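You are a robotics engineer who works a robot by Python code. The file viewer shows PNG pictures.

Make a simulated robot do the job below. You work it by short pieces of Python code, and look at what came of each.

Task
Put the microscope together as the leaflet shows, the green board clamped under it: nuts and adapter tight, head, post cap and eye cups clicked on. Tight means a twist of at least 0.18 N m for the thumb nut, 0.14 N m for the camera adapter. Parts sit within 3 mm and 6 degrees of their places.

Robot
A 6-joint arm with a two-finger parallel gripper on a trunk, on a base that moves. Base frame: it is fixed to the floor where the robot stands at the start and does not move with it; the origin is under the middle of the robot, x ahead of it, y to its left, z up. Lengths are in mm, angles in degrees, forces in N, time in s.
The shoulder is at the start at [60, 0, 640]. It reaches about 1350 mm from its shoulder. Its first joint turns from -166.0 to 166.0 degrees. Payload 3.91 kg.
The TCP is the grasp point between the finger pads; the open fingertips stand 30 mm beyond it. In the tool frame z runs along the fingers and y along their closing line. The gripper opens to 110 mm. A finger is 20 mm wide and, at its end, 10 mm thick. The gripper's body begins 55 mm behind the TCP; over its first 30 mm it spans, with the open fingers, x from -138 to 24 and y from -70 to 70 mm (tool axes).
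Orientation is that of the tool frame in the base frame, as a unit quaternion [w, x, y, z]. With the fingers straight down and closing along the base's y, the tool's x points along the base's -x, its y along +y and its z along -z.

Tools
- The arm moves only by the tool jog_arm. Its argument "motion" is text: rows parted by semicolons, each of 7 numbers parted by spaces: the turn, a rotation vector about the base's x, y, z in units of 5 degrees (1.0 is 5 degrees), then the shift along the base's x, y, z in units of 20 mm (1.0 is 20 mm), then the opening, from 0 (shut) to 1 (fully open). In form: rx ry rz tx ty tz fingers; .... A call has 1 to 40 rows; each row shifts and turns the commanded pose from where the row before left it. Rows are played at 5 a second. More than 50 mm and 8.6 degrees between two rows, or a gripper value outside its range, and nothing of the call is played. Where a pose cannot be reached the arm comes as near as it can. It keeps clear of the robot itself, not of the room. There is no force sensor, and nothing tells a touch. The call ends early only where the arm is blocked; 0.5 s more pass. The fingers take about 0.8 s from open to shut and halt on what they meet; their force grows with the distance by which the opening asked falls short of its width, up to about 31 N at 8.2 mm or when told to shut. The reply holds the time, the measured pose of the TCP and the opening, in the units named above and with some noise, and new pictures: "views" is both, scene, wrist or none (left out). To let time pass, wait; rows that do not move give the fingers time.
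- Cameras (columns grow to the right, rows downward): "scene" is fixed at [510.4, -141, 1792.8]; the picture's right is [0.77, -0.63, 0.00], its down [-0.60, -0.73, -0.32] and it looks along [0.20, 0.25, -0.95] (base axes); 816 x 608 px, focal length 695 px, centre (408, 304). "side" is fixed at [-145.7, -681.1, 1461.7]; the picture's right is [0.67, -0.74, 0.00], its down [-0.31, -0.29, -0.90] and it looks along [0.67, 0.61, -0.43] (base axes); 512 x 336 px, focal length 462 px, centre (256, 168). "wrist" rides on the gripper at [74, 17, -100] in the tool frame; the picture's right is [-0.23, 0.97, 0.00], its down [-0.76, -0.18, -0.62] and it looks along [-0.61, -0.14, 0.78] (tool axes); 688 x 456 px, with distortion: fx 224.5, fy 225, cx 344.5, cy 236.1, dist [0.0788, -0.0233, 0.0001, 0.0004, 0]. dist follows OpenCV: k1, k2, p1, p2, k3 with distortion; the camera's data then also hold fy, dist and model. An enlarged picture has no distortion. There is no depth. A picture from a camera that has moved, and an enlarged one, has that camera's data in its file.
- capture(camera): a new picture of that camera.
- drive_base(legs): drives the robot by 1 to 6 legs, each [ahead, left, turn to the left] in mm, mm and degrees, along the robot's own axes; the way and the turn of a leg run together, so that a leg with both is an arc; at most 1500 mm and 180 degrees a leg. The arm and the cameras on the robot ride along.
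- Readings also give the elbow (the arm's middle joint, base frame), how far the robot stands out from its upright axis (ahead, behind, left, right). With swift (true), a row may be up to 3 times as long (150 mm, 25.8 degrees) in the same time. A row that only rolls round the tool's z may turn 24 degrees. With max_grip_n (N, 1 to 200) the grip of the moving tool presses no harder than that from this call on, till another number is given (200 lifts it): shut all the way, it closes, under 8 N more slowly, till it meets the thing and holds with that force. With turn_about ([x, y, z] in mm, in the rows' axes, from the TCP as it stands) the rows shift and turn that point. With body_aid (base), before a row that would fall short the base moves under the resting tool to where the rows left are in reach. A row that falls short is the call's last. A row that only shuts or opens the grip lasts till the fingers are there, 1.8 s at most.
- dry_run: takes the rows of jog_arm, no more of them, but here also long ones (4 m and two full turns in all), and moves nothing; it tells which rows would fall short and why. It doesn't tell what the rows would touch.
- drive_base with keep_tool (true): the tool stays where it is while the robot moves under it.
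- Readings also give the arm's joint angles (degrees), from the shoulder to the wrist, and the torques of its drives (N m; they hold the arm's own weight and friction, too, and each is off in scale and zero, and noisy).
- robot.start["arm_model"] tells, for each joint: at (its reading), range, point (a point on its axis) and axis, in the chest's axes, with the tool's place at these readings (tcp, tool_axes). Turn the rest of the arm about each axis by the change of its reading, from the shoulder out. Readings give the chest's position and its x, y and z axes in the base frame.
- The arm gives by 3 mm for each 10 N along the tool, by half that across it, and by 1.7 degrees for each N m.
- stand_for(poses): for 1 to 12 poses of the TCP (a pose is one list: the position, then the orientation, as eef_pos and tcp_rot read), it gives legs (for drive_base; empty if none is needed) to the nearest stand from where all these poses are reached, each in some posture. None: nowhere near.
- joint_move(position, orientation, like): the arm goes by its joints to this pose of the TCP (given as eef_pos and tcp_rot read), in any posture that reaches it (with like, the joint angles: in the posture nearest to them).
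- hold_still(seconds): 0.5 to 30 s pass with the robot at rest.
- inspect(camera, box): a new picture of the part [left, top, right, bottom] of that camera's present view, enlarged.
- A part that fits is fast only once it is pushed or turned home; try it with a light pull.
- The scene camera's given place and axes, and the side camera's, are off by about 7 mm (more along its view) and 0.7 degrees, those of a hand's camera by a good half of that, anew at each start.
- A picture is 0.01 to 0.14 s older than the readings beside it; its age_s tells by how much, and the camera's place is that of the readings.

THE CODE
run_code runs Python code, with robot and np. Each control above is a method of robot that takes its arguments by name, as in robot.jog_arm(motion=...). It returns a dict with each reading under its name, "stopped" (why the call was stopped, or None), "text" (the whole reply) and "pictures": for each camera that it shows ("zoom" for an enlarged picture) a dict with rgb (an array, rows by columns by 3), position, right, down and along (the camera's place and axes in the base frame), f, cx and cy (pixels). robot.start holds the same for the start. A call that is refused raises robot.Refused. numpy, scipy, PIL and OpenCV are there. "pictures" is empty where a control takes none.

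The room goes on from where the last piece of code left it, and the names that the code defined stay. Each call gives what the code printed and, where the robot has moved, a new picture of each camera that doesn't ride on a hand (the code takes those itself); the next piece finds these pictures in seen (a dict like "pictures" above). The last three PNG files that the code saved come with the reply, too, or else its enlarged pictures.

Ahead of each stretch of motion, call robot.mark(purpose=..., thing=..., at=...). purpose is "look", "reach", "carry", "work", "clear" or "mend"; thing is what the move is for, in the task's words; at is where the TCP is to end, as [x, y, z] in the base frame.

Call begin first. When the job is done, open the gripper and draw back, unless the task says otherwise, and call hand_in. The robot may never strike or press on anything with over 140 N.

Request:
begin()

```text
The code runs in /workdir/runs/start0.
time_s: 0.0
eef_pos: [575.5, 145.8, 1099.5]
tcp_rot: [-0.001, 0.0, 1.0, 0.0]
finger_gap: 109.8
joint angles: [-15.9, -5.6, 0.0, 92.9, 0.0, 92.6, 15.9]
joint torques: [1.01, -21.02, -1.45, -20.3, 0.11, -0.42, -0.03]
elbow: [51.3, -3.6, 1234.9]
robot x, y, heading: [-2.1, -1.9, 0.2]
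stands out: [716.0, 305.0, 305.0, 305.0]
chest position: [61.9, 0.7, 640.4]
chest axes: [[1.0, 0.0, -0.0025], [0.0, 1.0, -0.0004], [0.0025, 0.0004, 1.0]]
at 0 s; pictures: scene, side
```

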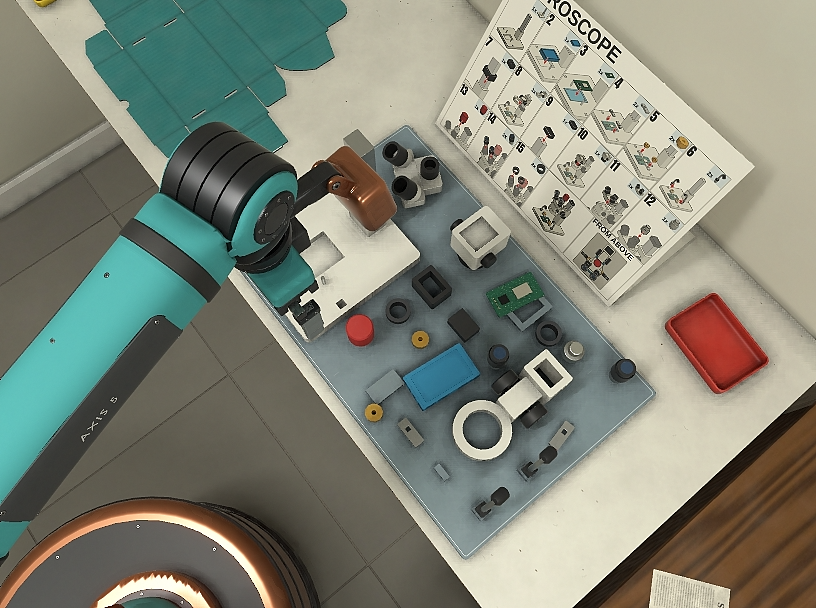

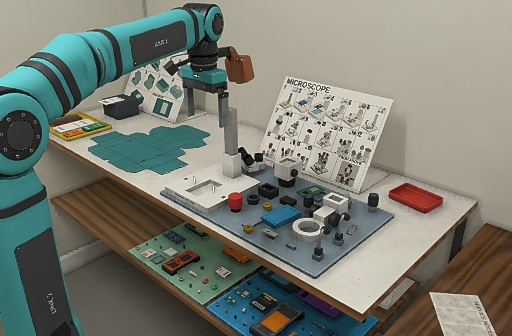

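```python
print(robot.start.keys())
print({k:v for k,v in robot.start.items() if k not in('pictures',)})
for k,v in robot.start['pictures'].items():
    print(k,{a:b for a,b in v.items() if a!='rgb'})
r=robot.inspect(camera='scene',box=[430,0,760,310])
print(r['text'])
print({a:(b if a!='rgb' else b.shape) for a,b in r['pictures']['zoom'].items()})
```

```text
dict_keys(['stopped', 'text', 'time_s', 'eef_pos', 'tcp_rot', 'finger_gap', 'joint angles', 'joint torques', 'elbow', 'robot x, y, heading', 'stands out', 'chest position', 'chest axes', 'pictures', 'arm_model'])
{'stopped': None, 'text': 'time_s: 0.0\neef_pos: [575.5, 145.8, 1099.5]\ntcp_rot: [-0.001, 0.0, 1.0, 0.0]\nfinger_gap: 109.8\njoint angles: [-15.9, -5.6, 0.0, 92.9, 0.0, 92.6, 15.9]\njoint torques: [1.01, -21.02, -1.45, -20.3, 0.11, -0.42, -0.03]\nelbow: [51.3, -3.6, 1234.9]\nrobot x, y, heading: [-2.1, -1.9, 0.2]\nstands out: [716.0, 305.0, 305.0, 305.0]\nchest position: [61.9, 0.7, 640.4]\nchest axes: [[1.0, 0.0, -0.0025], [0.0, 1.0, -0.0004], [0.0025, 0.0004, 1.0]]', 'time_s': 0.0, 'eef_pos': [575.5, 145.8, 1099.5], 'tcp_rot': [-0.001, 0.0, 1.0, 0.0], 'finger_gap': 109.8, 'joint angles': [-15.9, -5.6, 0.0, 92.9, 0.0, 92.6, 15.9], 'joint torques': [1.01, -21.02, -1.45, -20.3, 0.11, -0.42, -0.03], 'elbow': [51.3, -3.6, 1234.9], 'robot x, y, heading': [-2.1, -1.9, 0.2], 'stands out': [716.0, 305.0, 305.0, 305.0], 'chest position': [61.9, 0.7, 640.4], 'chest axes': [[1.0, 0.0, -0.0025], [0.0, 1.0, -0.0004], [0.0025, 0.0004, 1.0]], 'arm_model': {'at': [-15.86, -5.57, 0.0, 92.89, -0.03, 92.61, 15.86], 'range': [[-164.0, 164.0], [-84.0, 118.0], [0.0, 0.0], [2.0, 147.0], [-164.0, 164.0], [-115.0, 115.0], [-172.0, 172.0]], 'point': [[-1.2, -0.2, -149.3], [-1.6, -0.3, 0.7], [-18.6, -5.1, 177.6], [-14.2, -3.7, 595.1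], [151.8, 43.5, 650.0], [509.3, 145.1, 668.4], [509.6, 145.1, 598.4]], 'axis': [[0.0025, 0.0004, -1.0], [-0.2733, 0.9619, -0.0003], [0.0, 0.0, 0.0], [-0.2733, 0.9619, -0.0003], [0.9607, 0.273, 0.0494], [-0.2733, 0.9619, -0.0008], [0.004, 0.0003, -1.0]], 'slides': [False, False, False, False, False, False, False], 'tcp': [510.1, 145.1, 463.4], 'tool_axes': [[-1.0, -0.0001, -0.004], [-0.0001, 1.0, 0.0003], [0.004, 0.0003, -1.0]]}}
scene {'position': array([ 510.4, -141. , 1792.8]), 'right': array([ 0.7742, -0.633 ,  0.    ]), 'down': array([-0.5999, -0.7337, -0.319 ]), 'along': array([ 0.2019,  0.2469, -0.9478]), 'f': 694.9, 'cx': 408.0, 'cy': 304.0, 'age_s': 0.038}
wrist {'position': array([ 502.2,  163.6, 1200.5]), 'right': array([ 2.271e-01,  9.739e-01, -7.000e-04]), 'down': array([ 0.7621, -0.1772,  0.6228]), 'along': array([ 0.6064, -0.1418, -0.7825]), 'f': 224.5, 'cx': 344.5, 'cy': 236.1, 'fy': 225.0, 'dist': array([ 0.0788, -0.0233,  0.0001,  0.0004,  0.    ]), 'model': 'radial', 'age_s': 0.048}
side {'position': array([-145.7, -681.1, 1461.7]), 'right': array([ 0.6736, -0.7391,  0.    ]), 'down': array([-0.3148, -0.2869, -0.9047]), 'along': array([ 0.6687,  0.6094, -0.426 ]), 'f': 461.6, 'cx': 256.0, 'cy': 168.0, 'age_s': 0.044}
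1.96 times; it has an f, cx and cy of its own
{'position': array([ 510.4, -141. , 1792.8]), 'right': array([ 0.7742, -0.633 ,  0.    ]), 'down': array([-0.5999, -0.7337, -0.319 ]), 'along': array([ 0.2019,  0.2469, -0.9478]), 'f': 1362.9, 'cx': 41.2, 'cy': 596.2, 'age_s': 0.038, 'rgb': (608, 816, 3)}
at 0 s; pictures: 002_zoom.png
```

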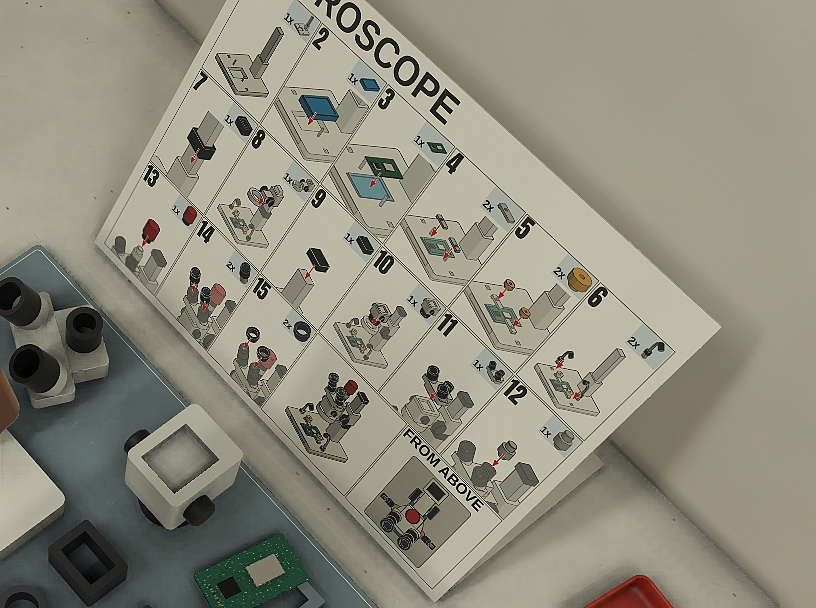

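```python
import cv2, os
from PIL import Image
def save(name,img):
    Image.fromarray(np.ascontiguousarray(img)).save(name)
def mosaic(cam,box,S=6):
    base=robot.start['pictures'][cam]
    H,W=base['rgb'].shape[:2]
    tw,th=W/S,H/S
    l,t,r_,b=box
    out=np.zeros((int((b-t)*S),int((r_-l)*S),3),np.uint8)
    y=t
    while y<b:
        x=l
        while x<r_:
            x0=min(x,W-tw); y0=min(y,H-th)
            z=robot.inspect(camera=cam,box=[x0,y0,x0+tw,y0+th])['pictures']['zoom']
            s=z['f']/base['f']
            # zoom px u -> base px: (u-cx)/s+cx0
            ox=(base['cx']-z['cx']/s - l)*S; oy=(base['cy']-z['cy']/s - t)*S
            M=np.array([[S/s,0,ox],[0,S/s,oy]])
            w=cv2.warpAffine(z['rgb'],M,(out.shape[1],out.shape[0]),flags=cv2.INTER_LINEAR,borderMode=cv2.BORDER_REPLICATE)
            m=cv2.warpAffine(np.ones(z['rgb'].shape[:2],np.uint8),M,(out.shape[1],out.shape[0]),flags=cv2.INTER_NEAREST)
            out[m>0]=w[m>0]
            x+=tw-2
        y+=th-2
    c={k:v for k,v in base.items() if k!='rgb'}
    c['f']=base['f']*S;c['cx']=(base['cx']-l)*S;c['cy']=(base['cy']-t)*S;c['rgb']=out
    return c
SC0=mosaic('scene',[230,0,790,580])
print(SC0['rgb'].shape)
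save('sc0.png',SC0['rgb'])
# rectify leaflet
def P(u,v): return [(u-230)*6,v*6]
src=np.float32([P(436,124),P(611,305),P(754,166)])
print(os.getcwd())
```

```text
(3480, 3360, 3)
/workdir/runs/start0
at 0 s; pictures: 030_zoom.png, 031_zoom.png, 032_zoom.png
```

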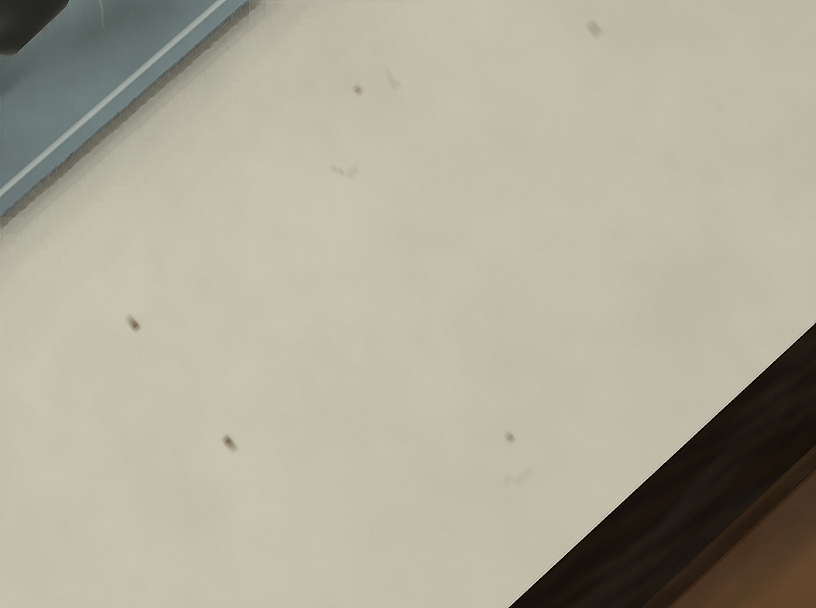

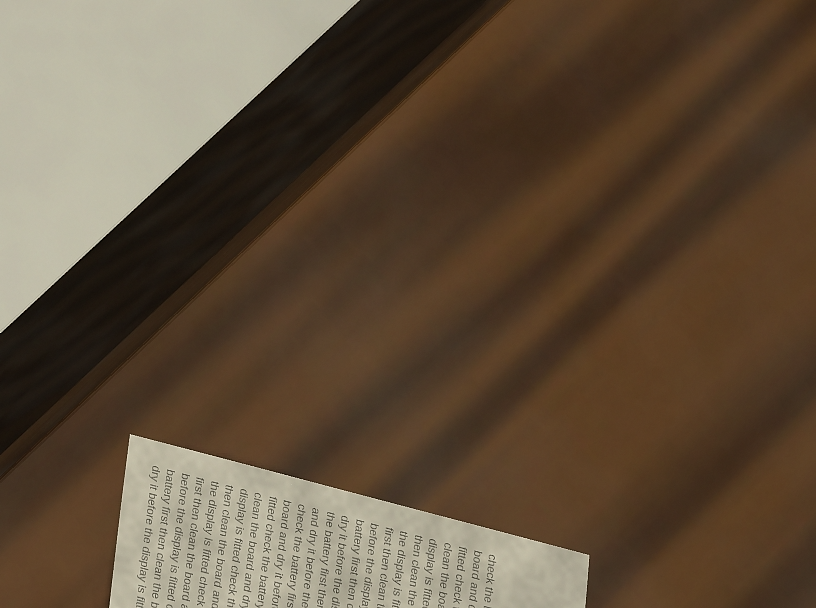

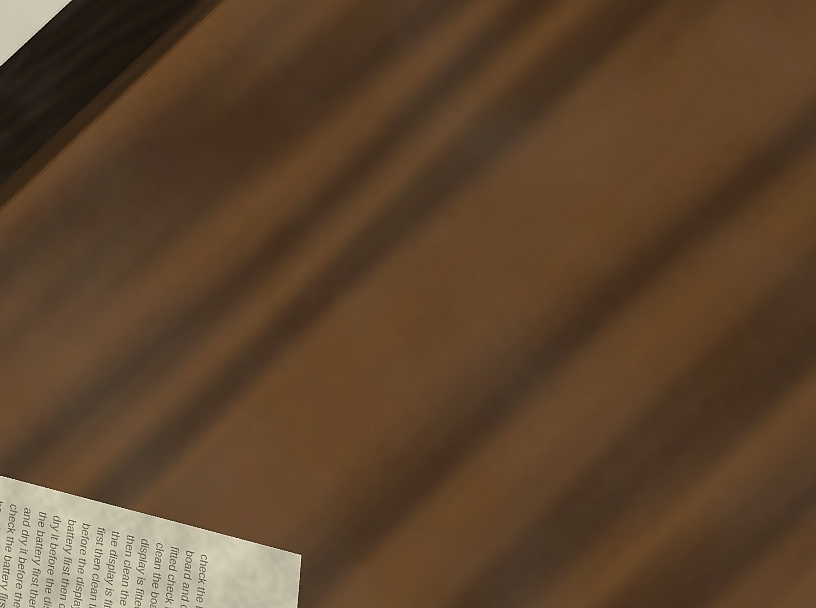

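```python
def ray(c,u,v):
    d=c['along']+c['right']*(u-c['cx'])/c['f']+c['down']*(v-c['cy'])/c.get('fy',c['f'])
    return d/np.linalg.norm(d)
# leaflet corners in base pic: BL(436,124) BR(611,305) TR(754,166), TL out of picture
# TL: intersection of left edge & top edge
def inter(a,b,c,d):
    l1=np.cross([*a,1],[*b,1]);l2=np.cross([*c,1],[*d,1]);p=np.cross(l1,l2);return p[:2]/p[2]
z2b=lambda u,v:((u-41.2)/1.9613+408,(v-596.2)/1.9613+304)
BL=z2b(96,243);BR=z2b(437,600);TR=z2b(721,327);L2=z2b(225,0);T2=z2b(372,0)
TL=inter(BL,L2,TR,T2);print(TL)
src=np.float32([P(*TL),P(*TR),P(*BR),P(*BL)])
Wl,Hl=3000,2100
M=cv2.getPerspectiveTransform(src,np.float32([[0,0],[Wl,0],[Wl,Hl],[0,Hl]]))
leaf=cv2.warpPerspective(SC0['rgb'],M,(Wl,Hl),flags=cv2.INTER_CUBIC)
save('leaf.png',cv2.resize(leaf,(1500,1050),interpolation=cv2.INTER_AREA))
```

```text
[526.61002243 -46.88042929]
at 0 s; pictures: leaf.png
```

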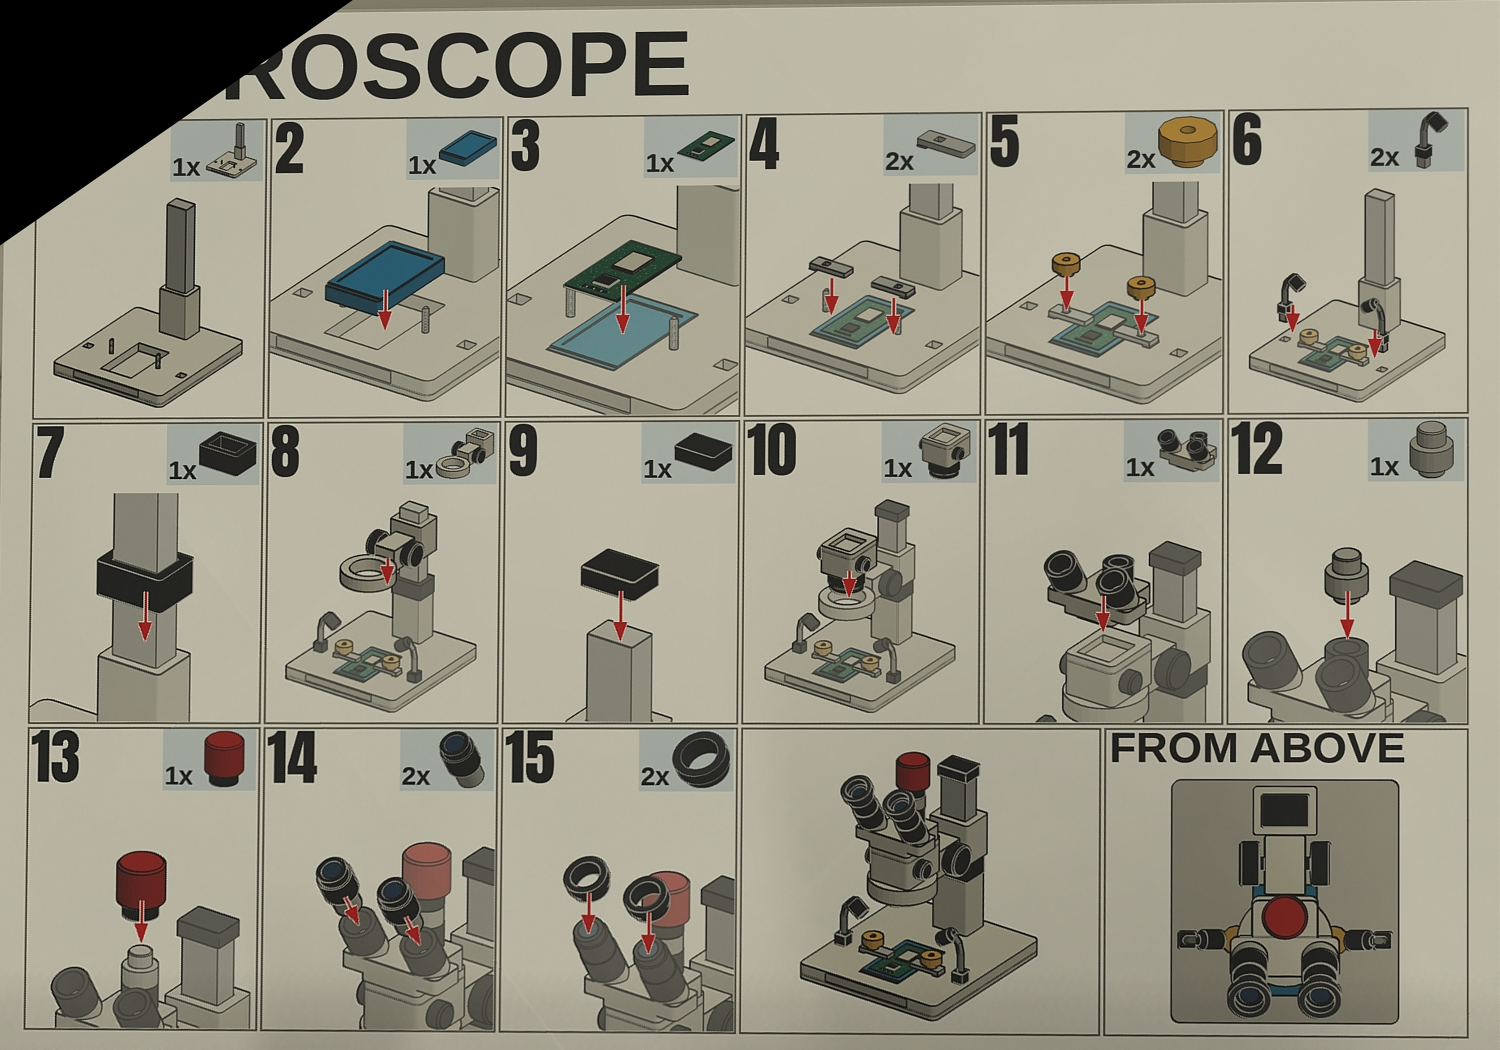

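```python
save('l1.png',leaf[220:840,0:1500]);save('l2.png',leaf[220:840,1480:3000]);save('l3.png',leaf[830:1460,0:1500])
```

```text
at 0 s; pictures: l1.png, l2.png, l3.png
```

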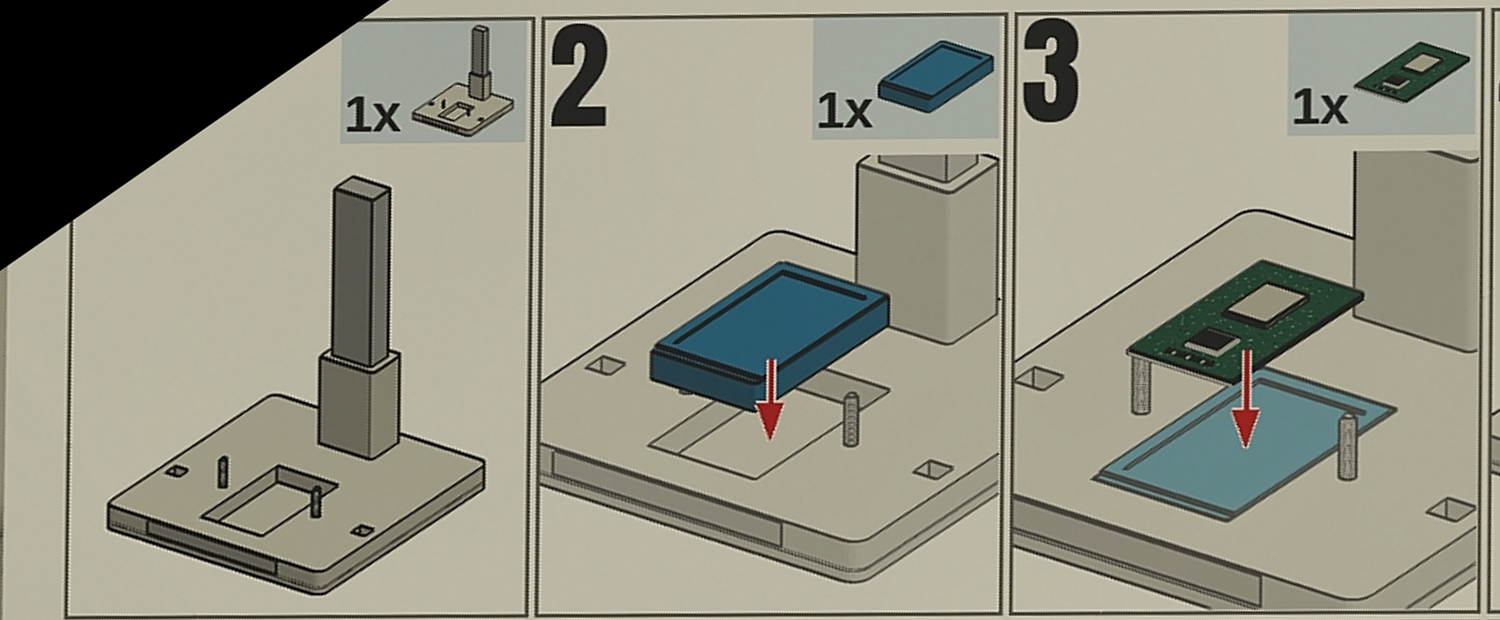

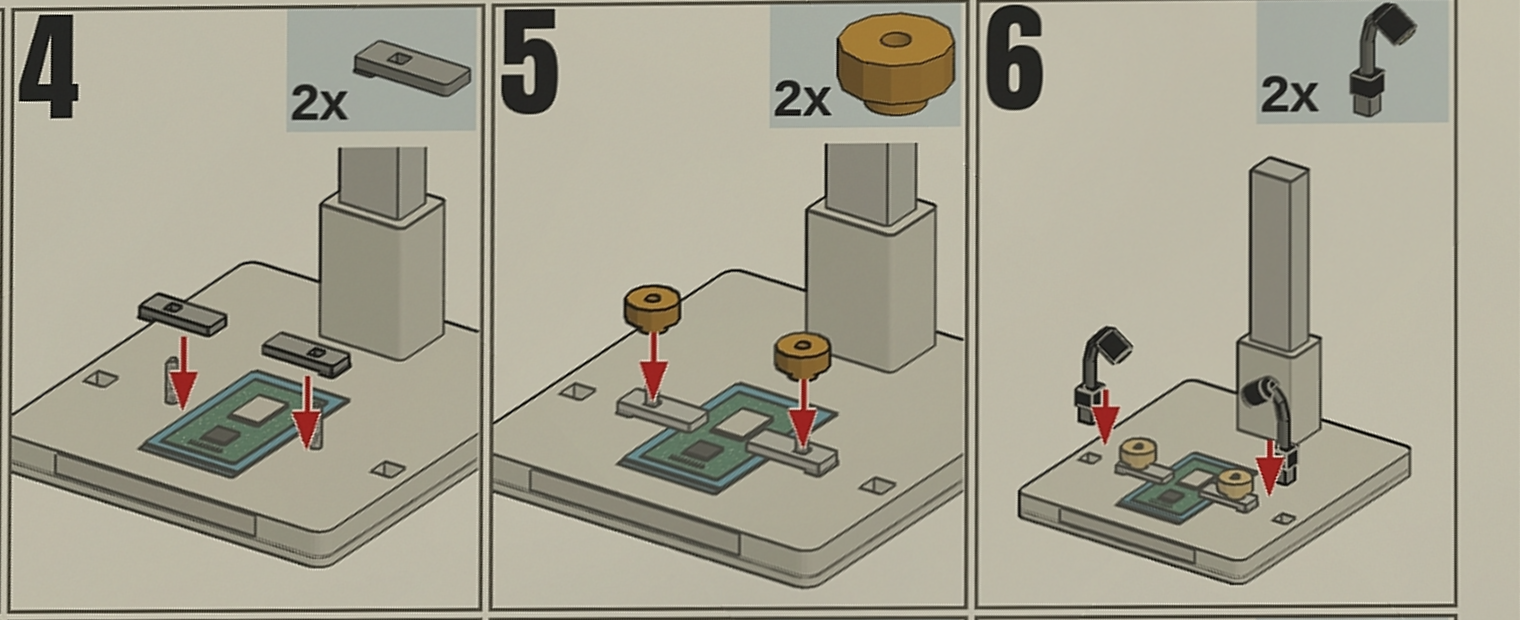

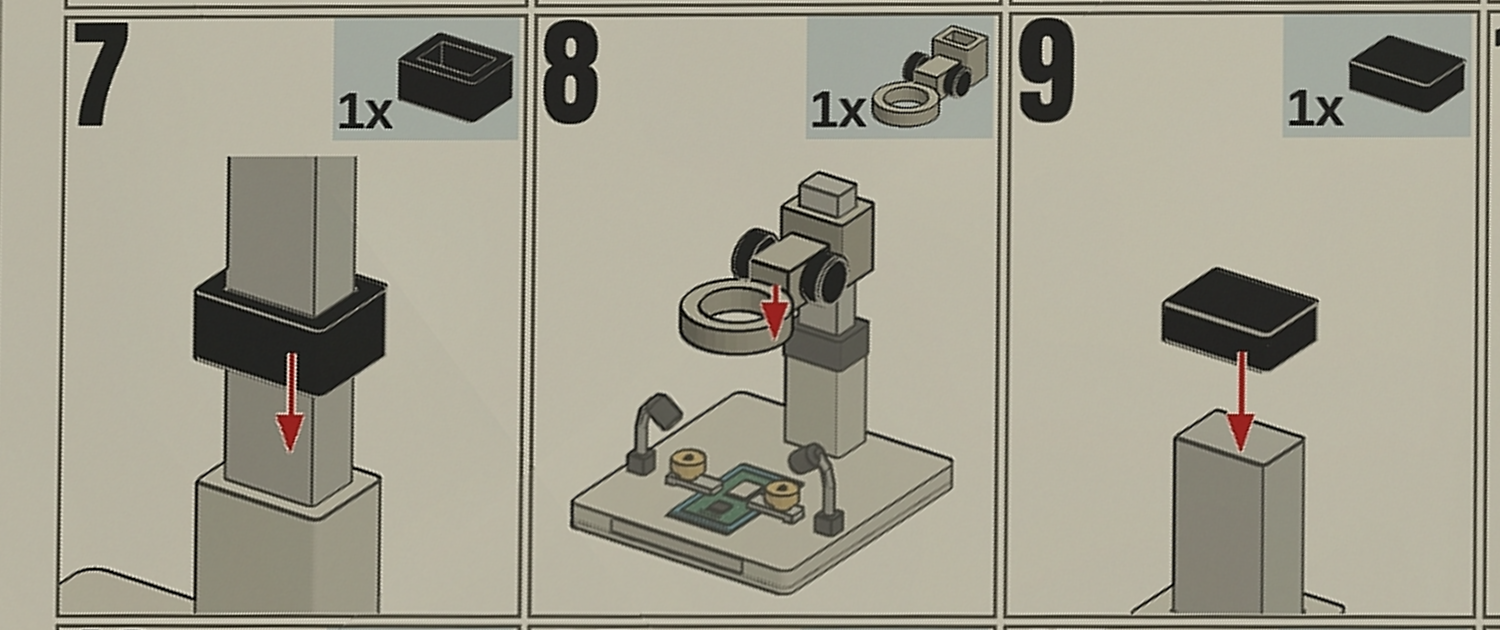

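```python
save('l4.png',leaf[830:1460,1480:3000]);save('l5.png',leaf[1440:2080,0:1500]);save('l6.png',leaf[1440:2080,1480:3000])
```

```text
at 0 s; pictures: l4.png, l5.png, l6.png
```

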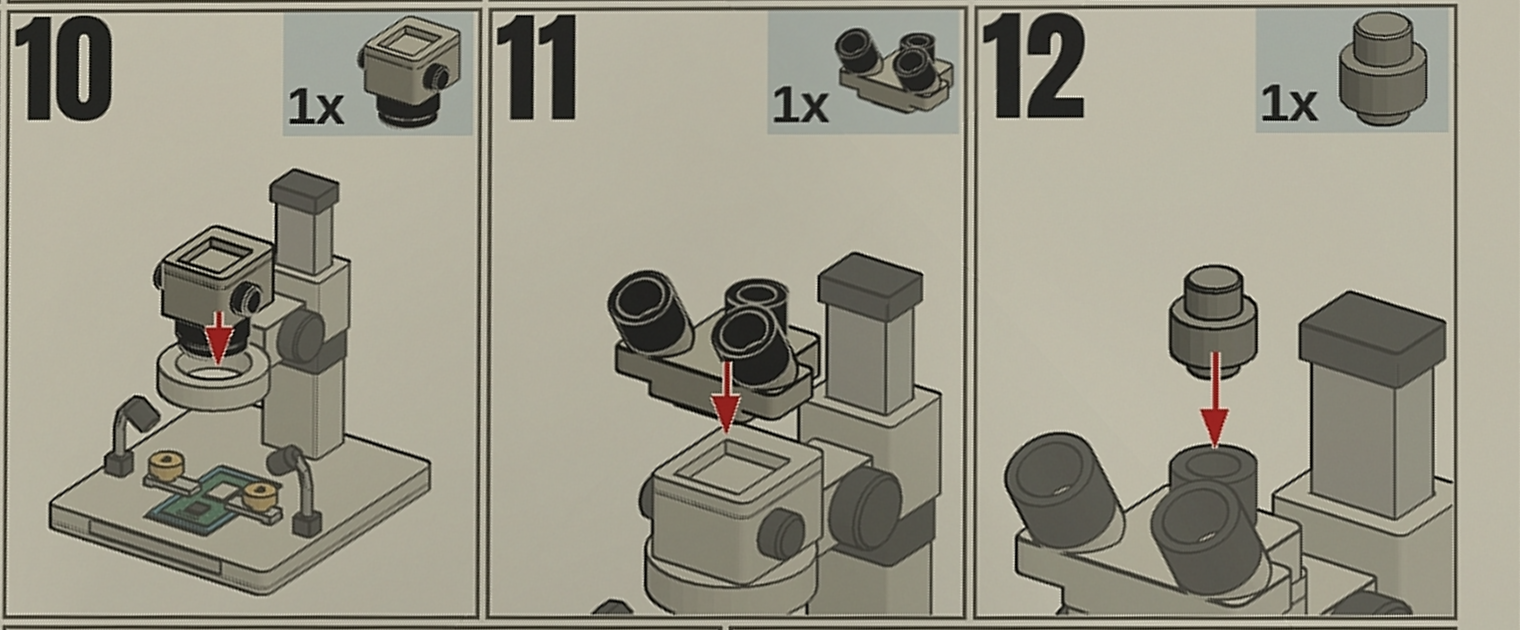

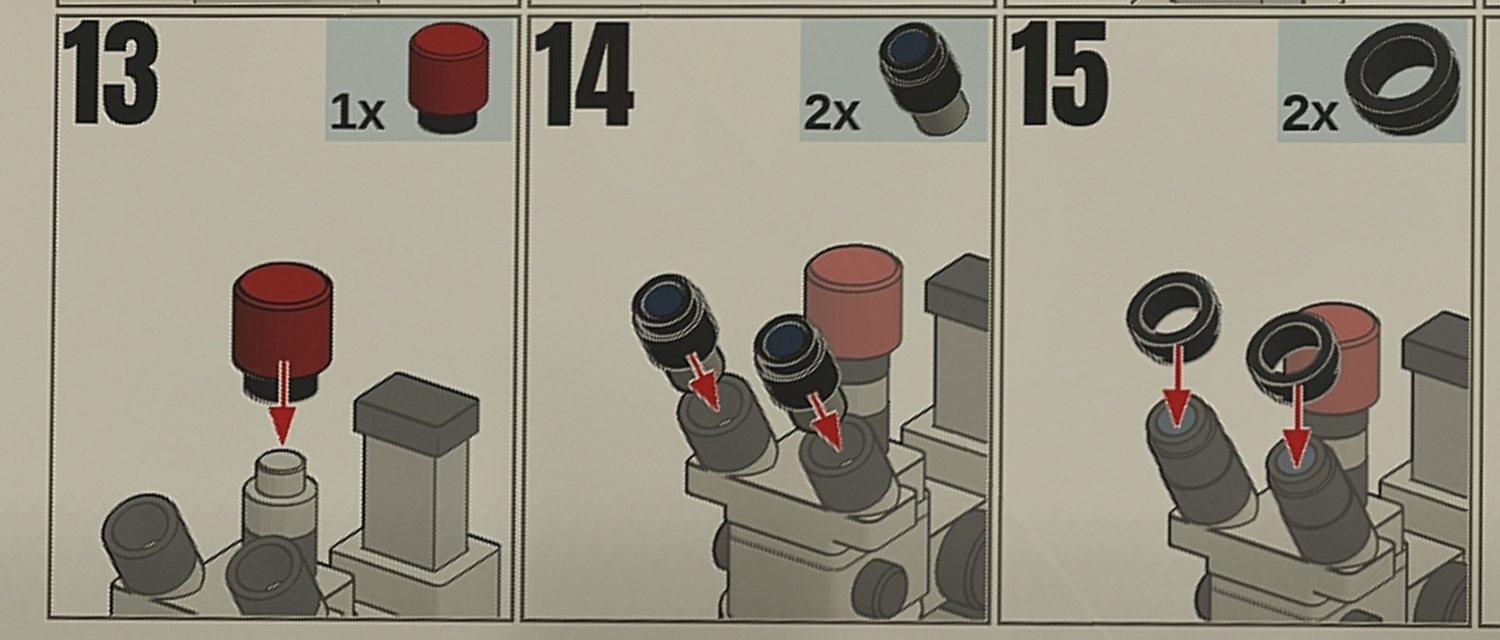

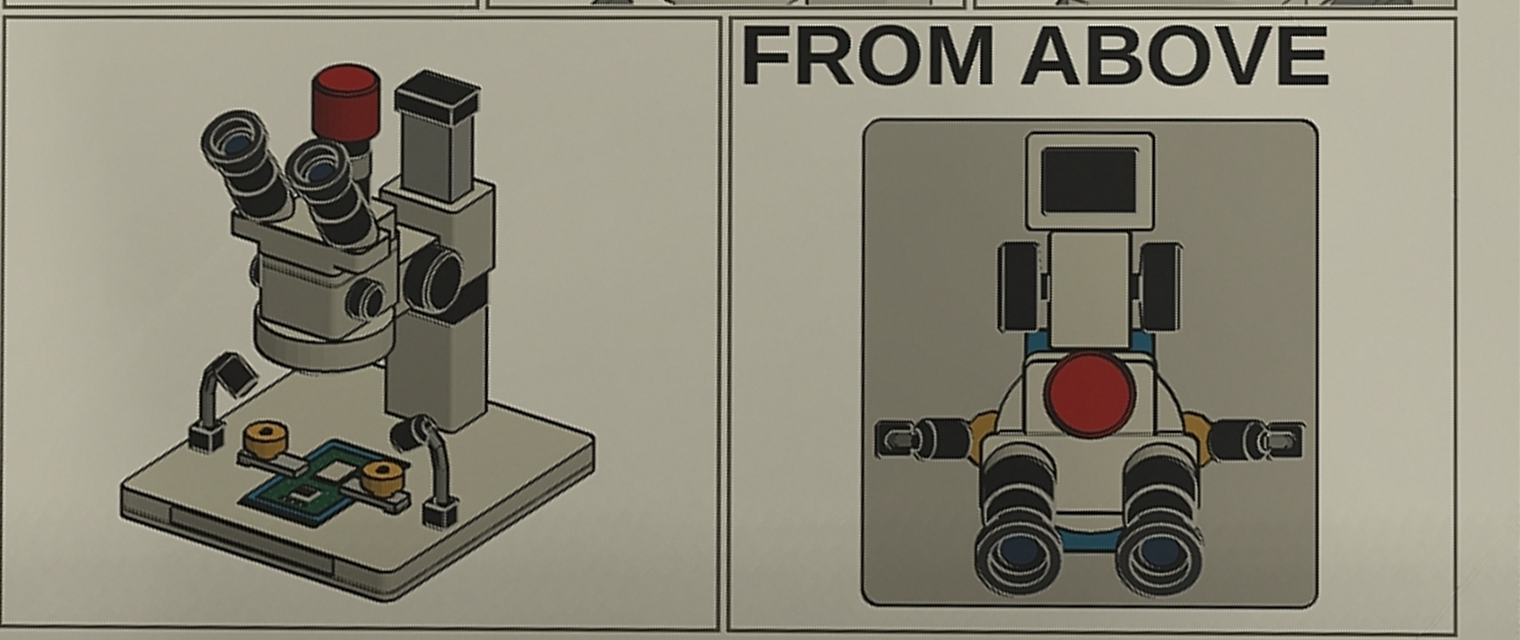

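```python
im=SC0['rgb']
def crop(c,l,t,r_,b): return c['rgb'][t:b,l:r_]
save('p1.png',im[700:2100,200:1800]);save('p2.png',im[1500:2700,600:2600]);save('p3.png',im[2100:3400,700:2300])
```

```text
at 0 s; pictures: p1.png, p2.png, p3.png
```

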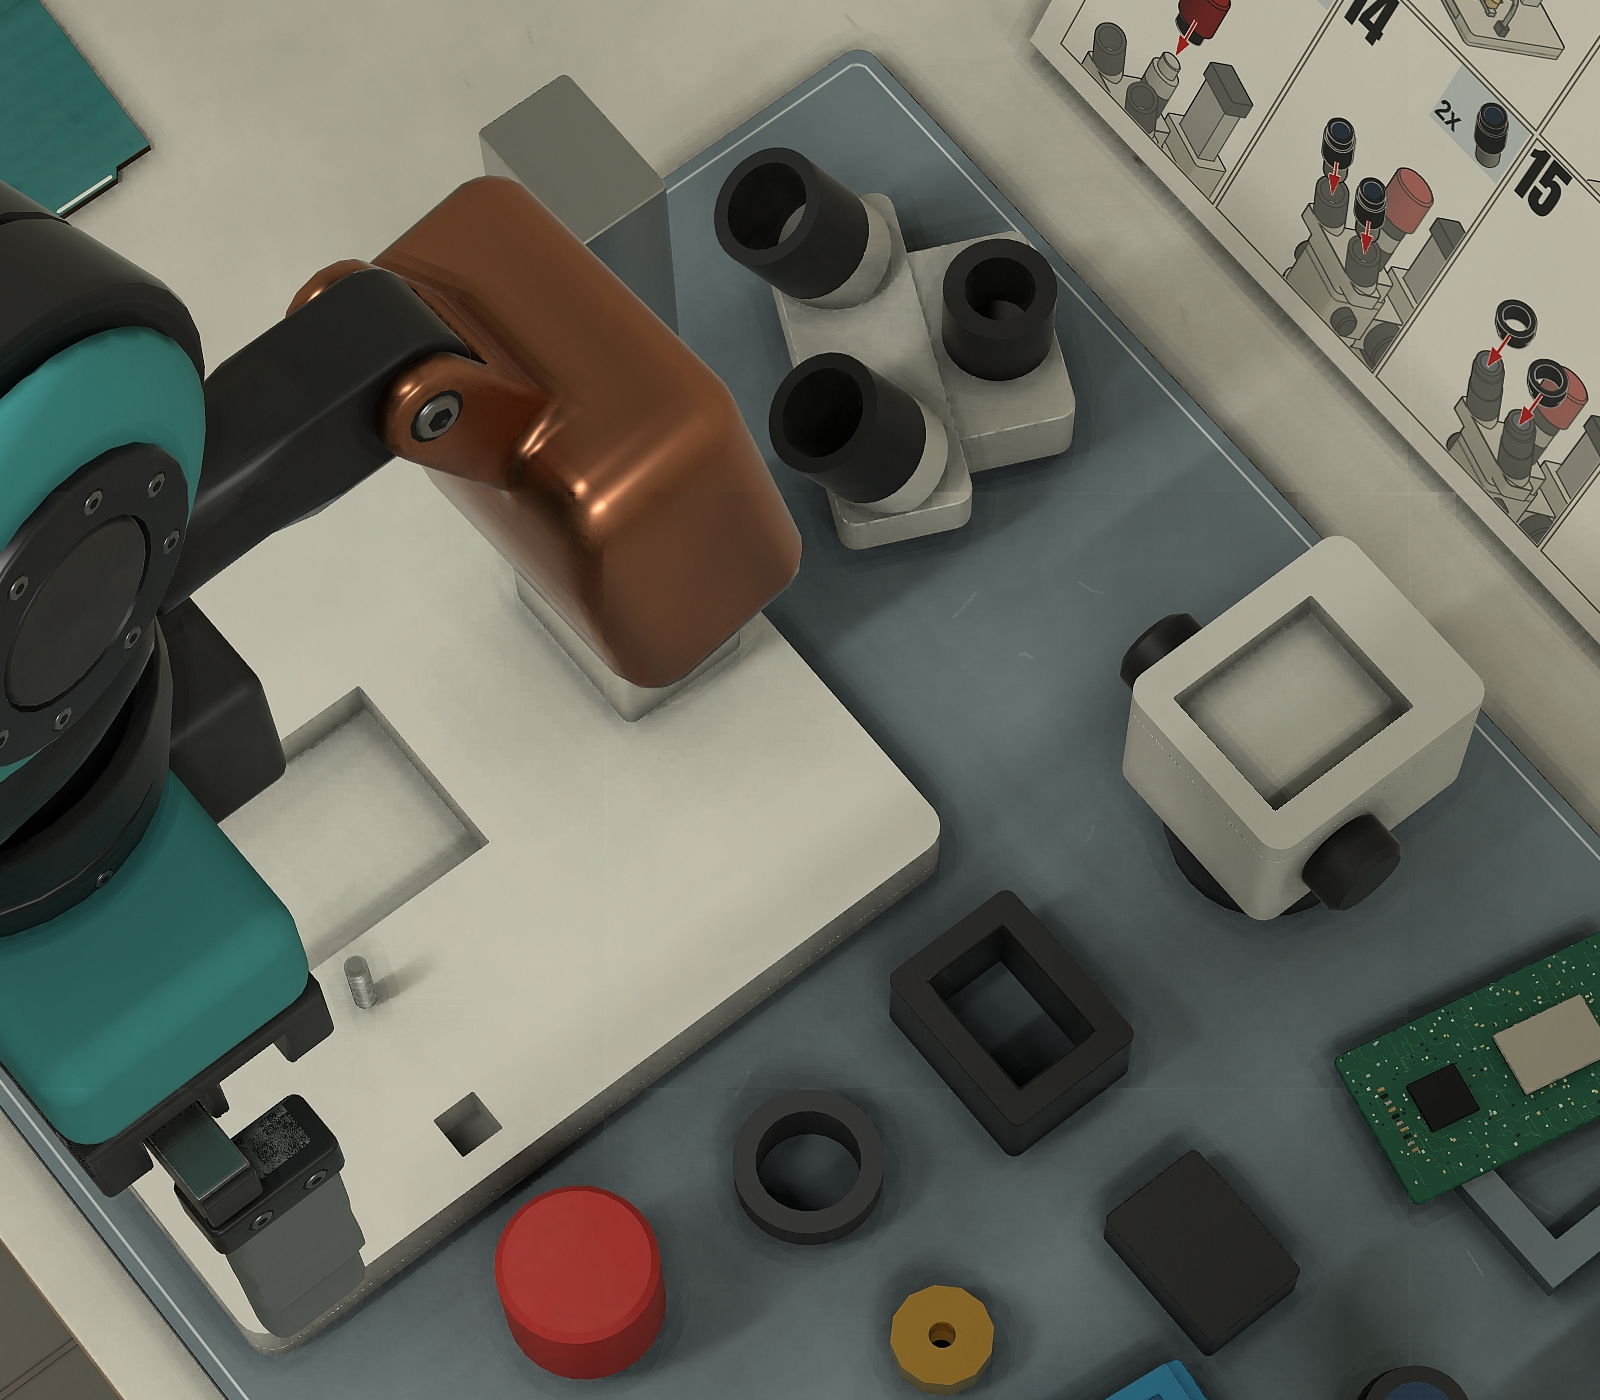

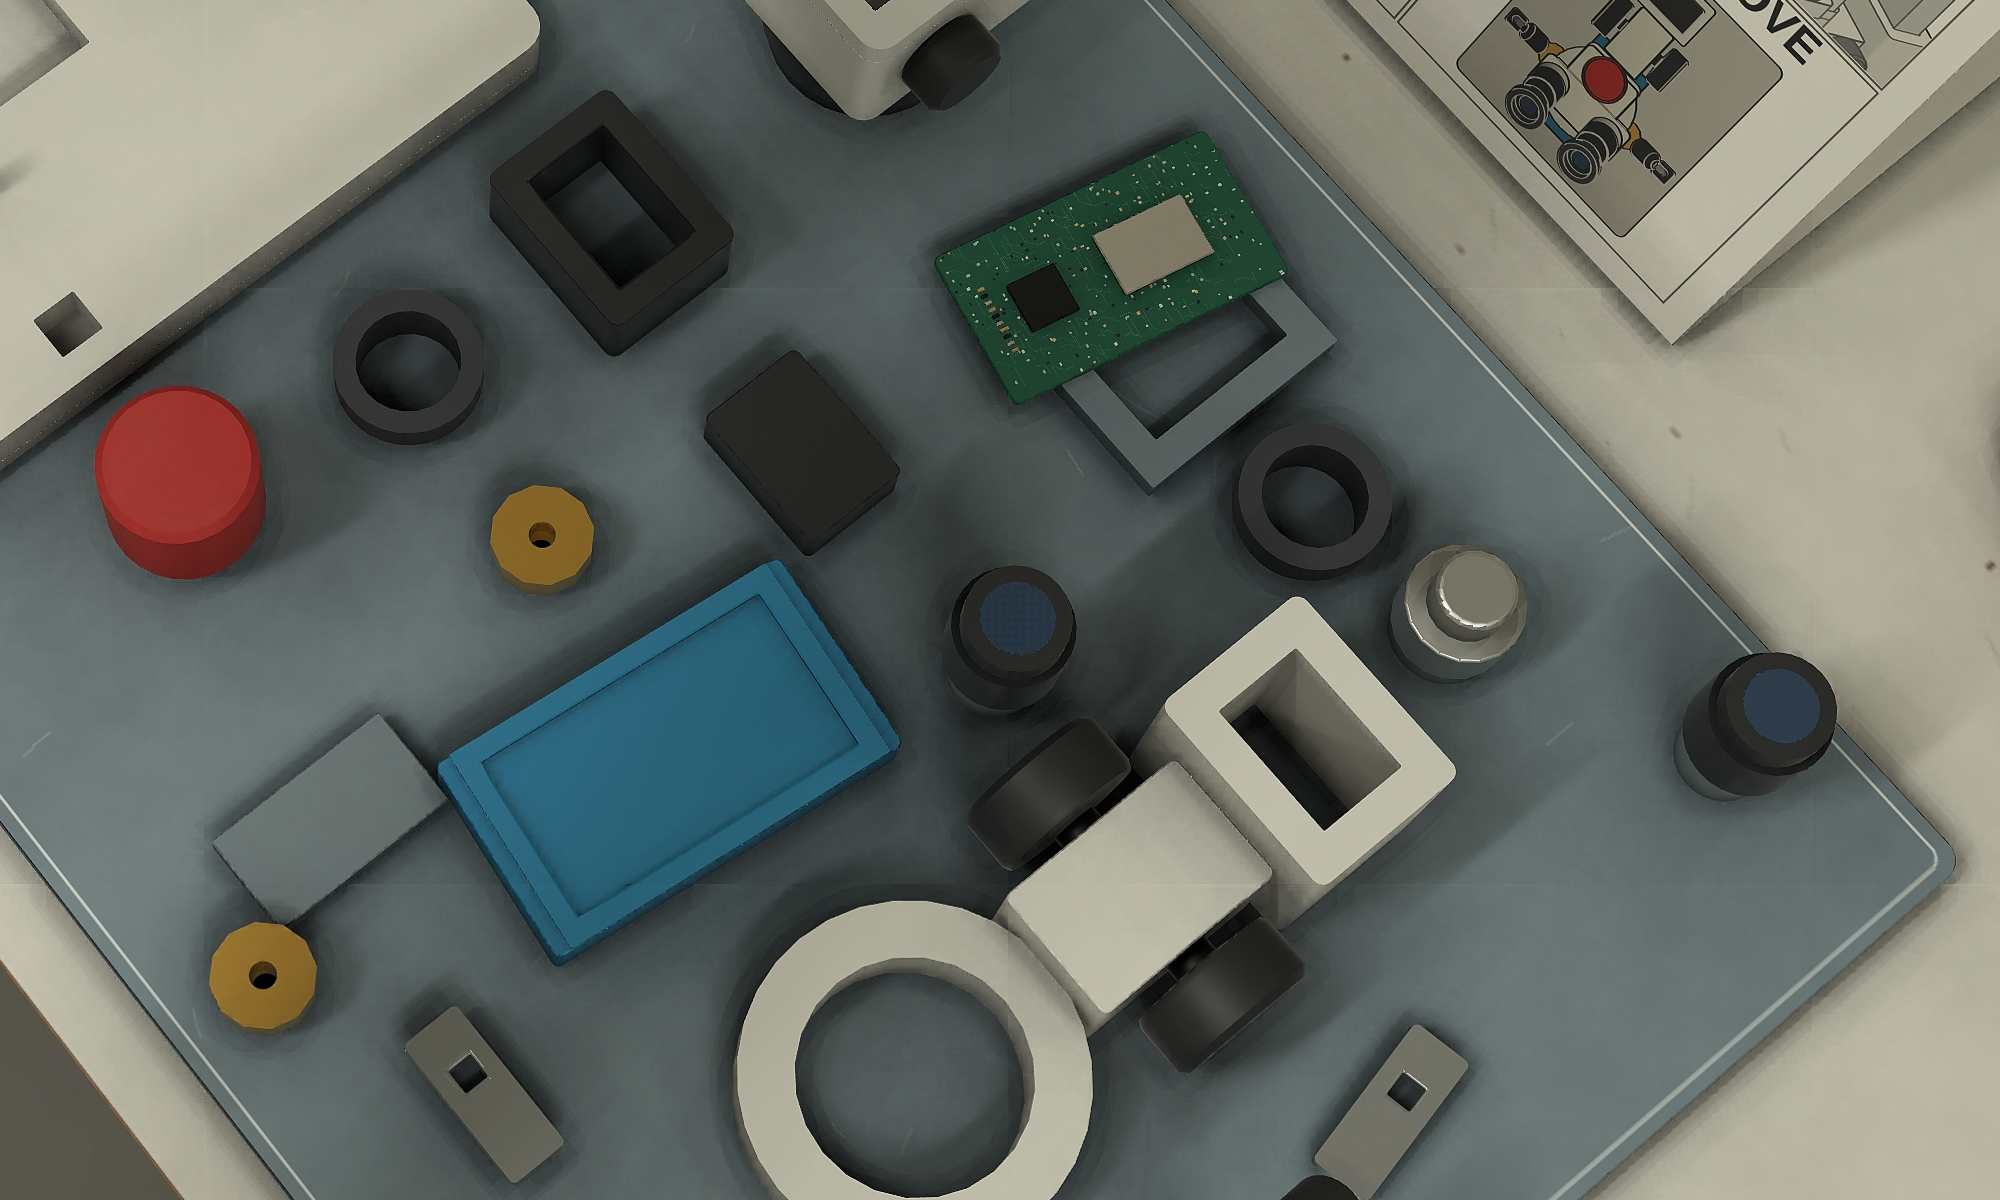

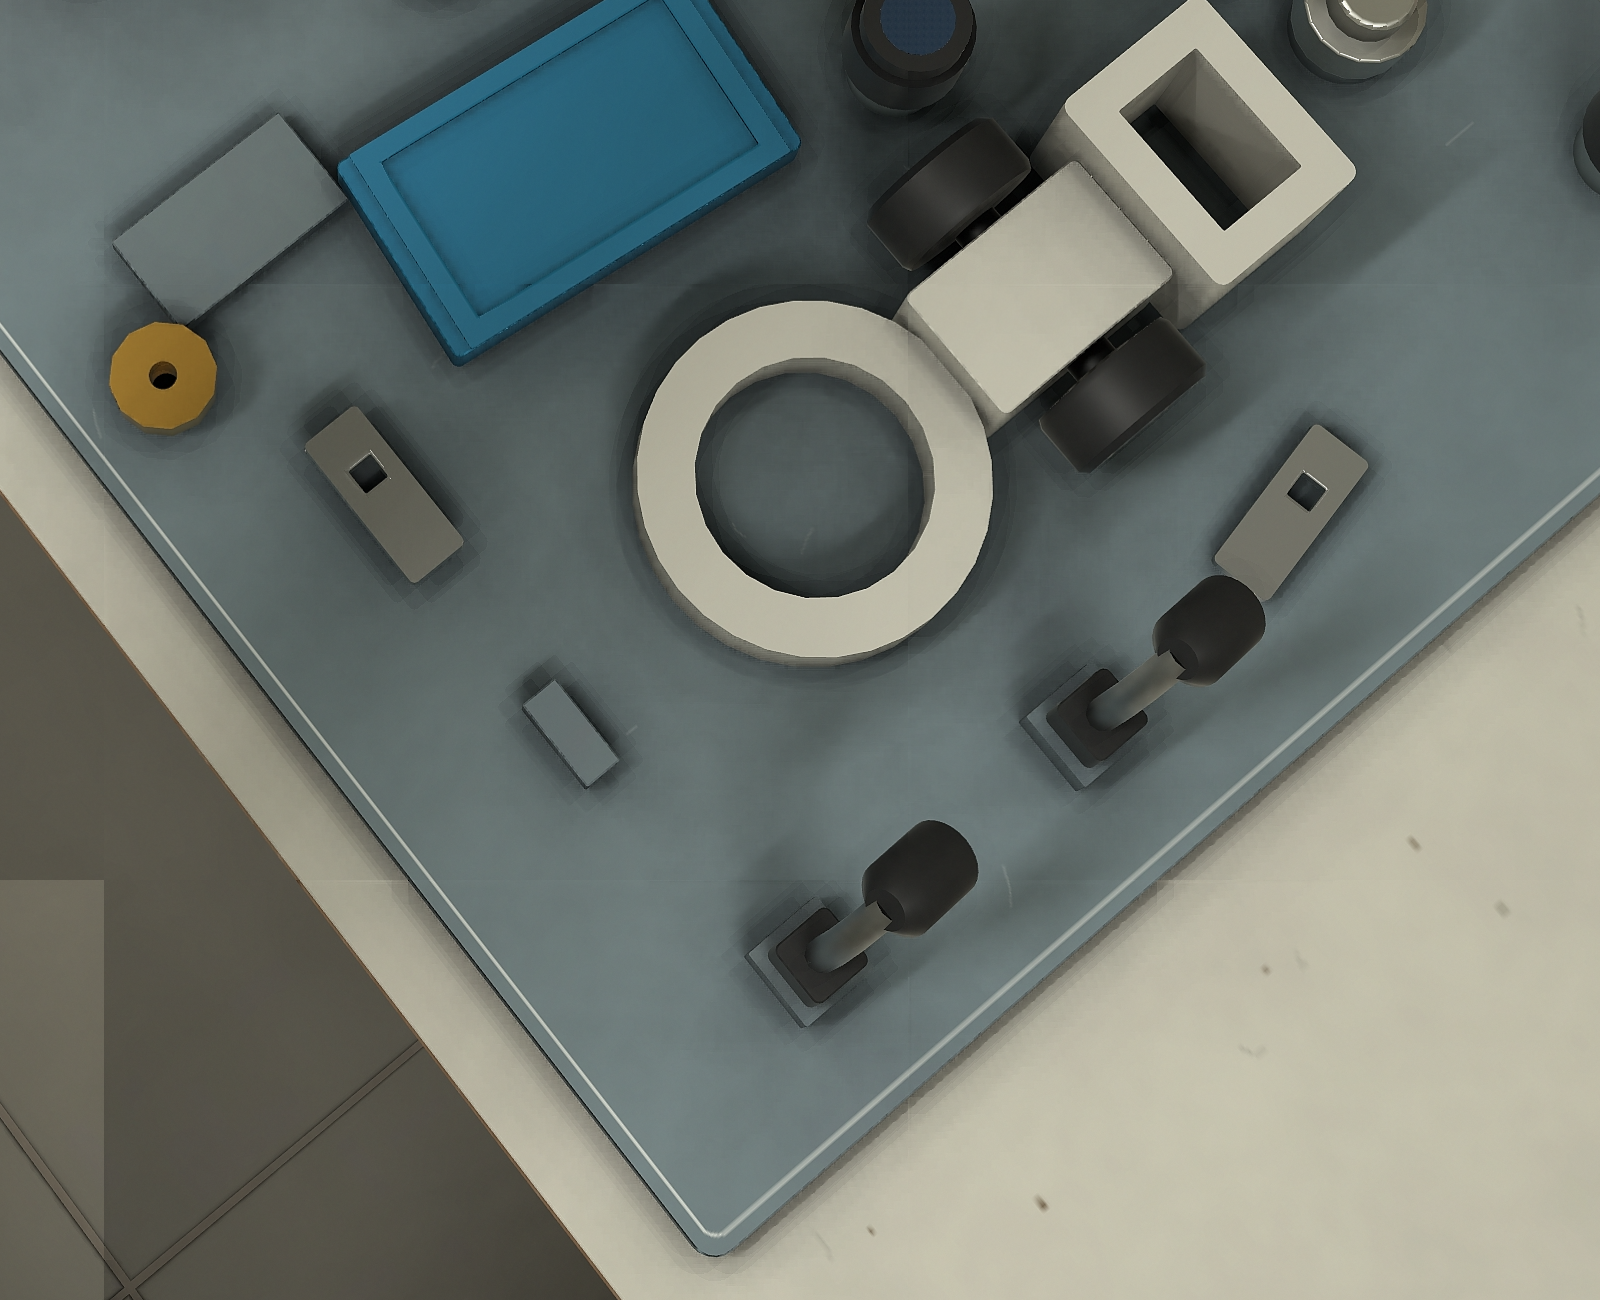

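```python
SD0=mosaic('side',[130,0,420,300])
W0=robot.capture(camera='wrist')['pictures']['wrist']
save('w0.png',cv2.resize(W0['rgb'],None,fx=2,fy=2,interpolation=cv2.INTER_CUBIC))
save('s1.png',SD0['rgb'][0:1000,0:1200]);save('s2.png',SD0['rgb'][800:1750,100:1700])
```

```text
at 0 s; pictures: w0.png, s1.png, s2.png
```

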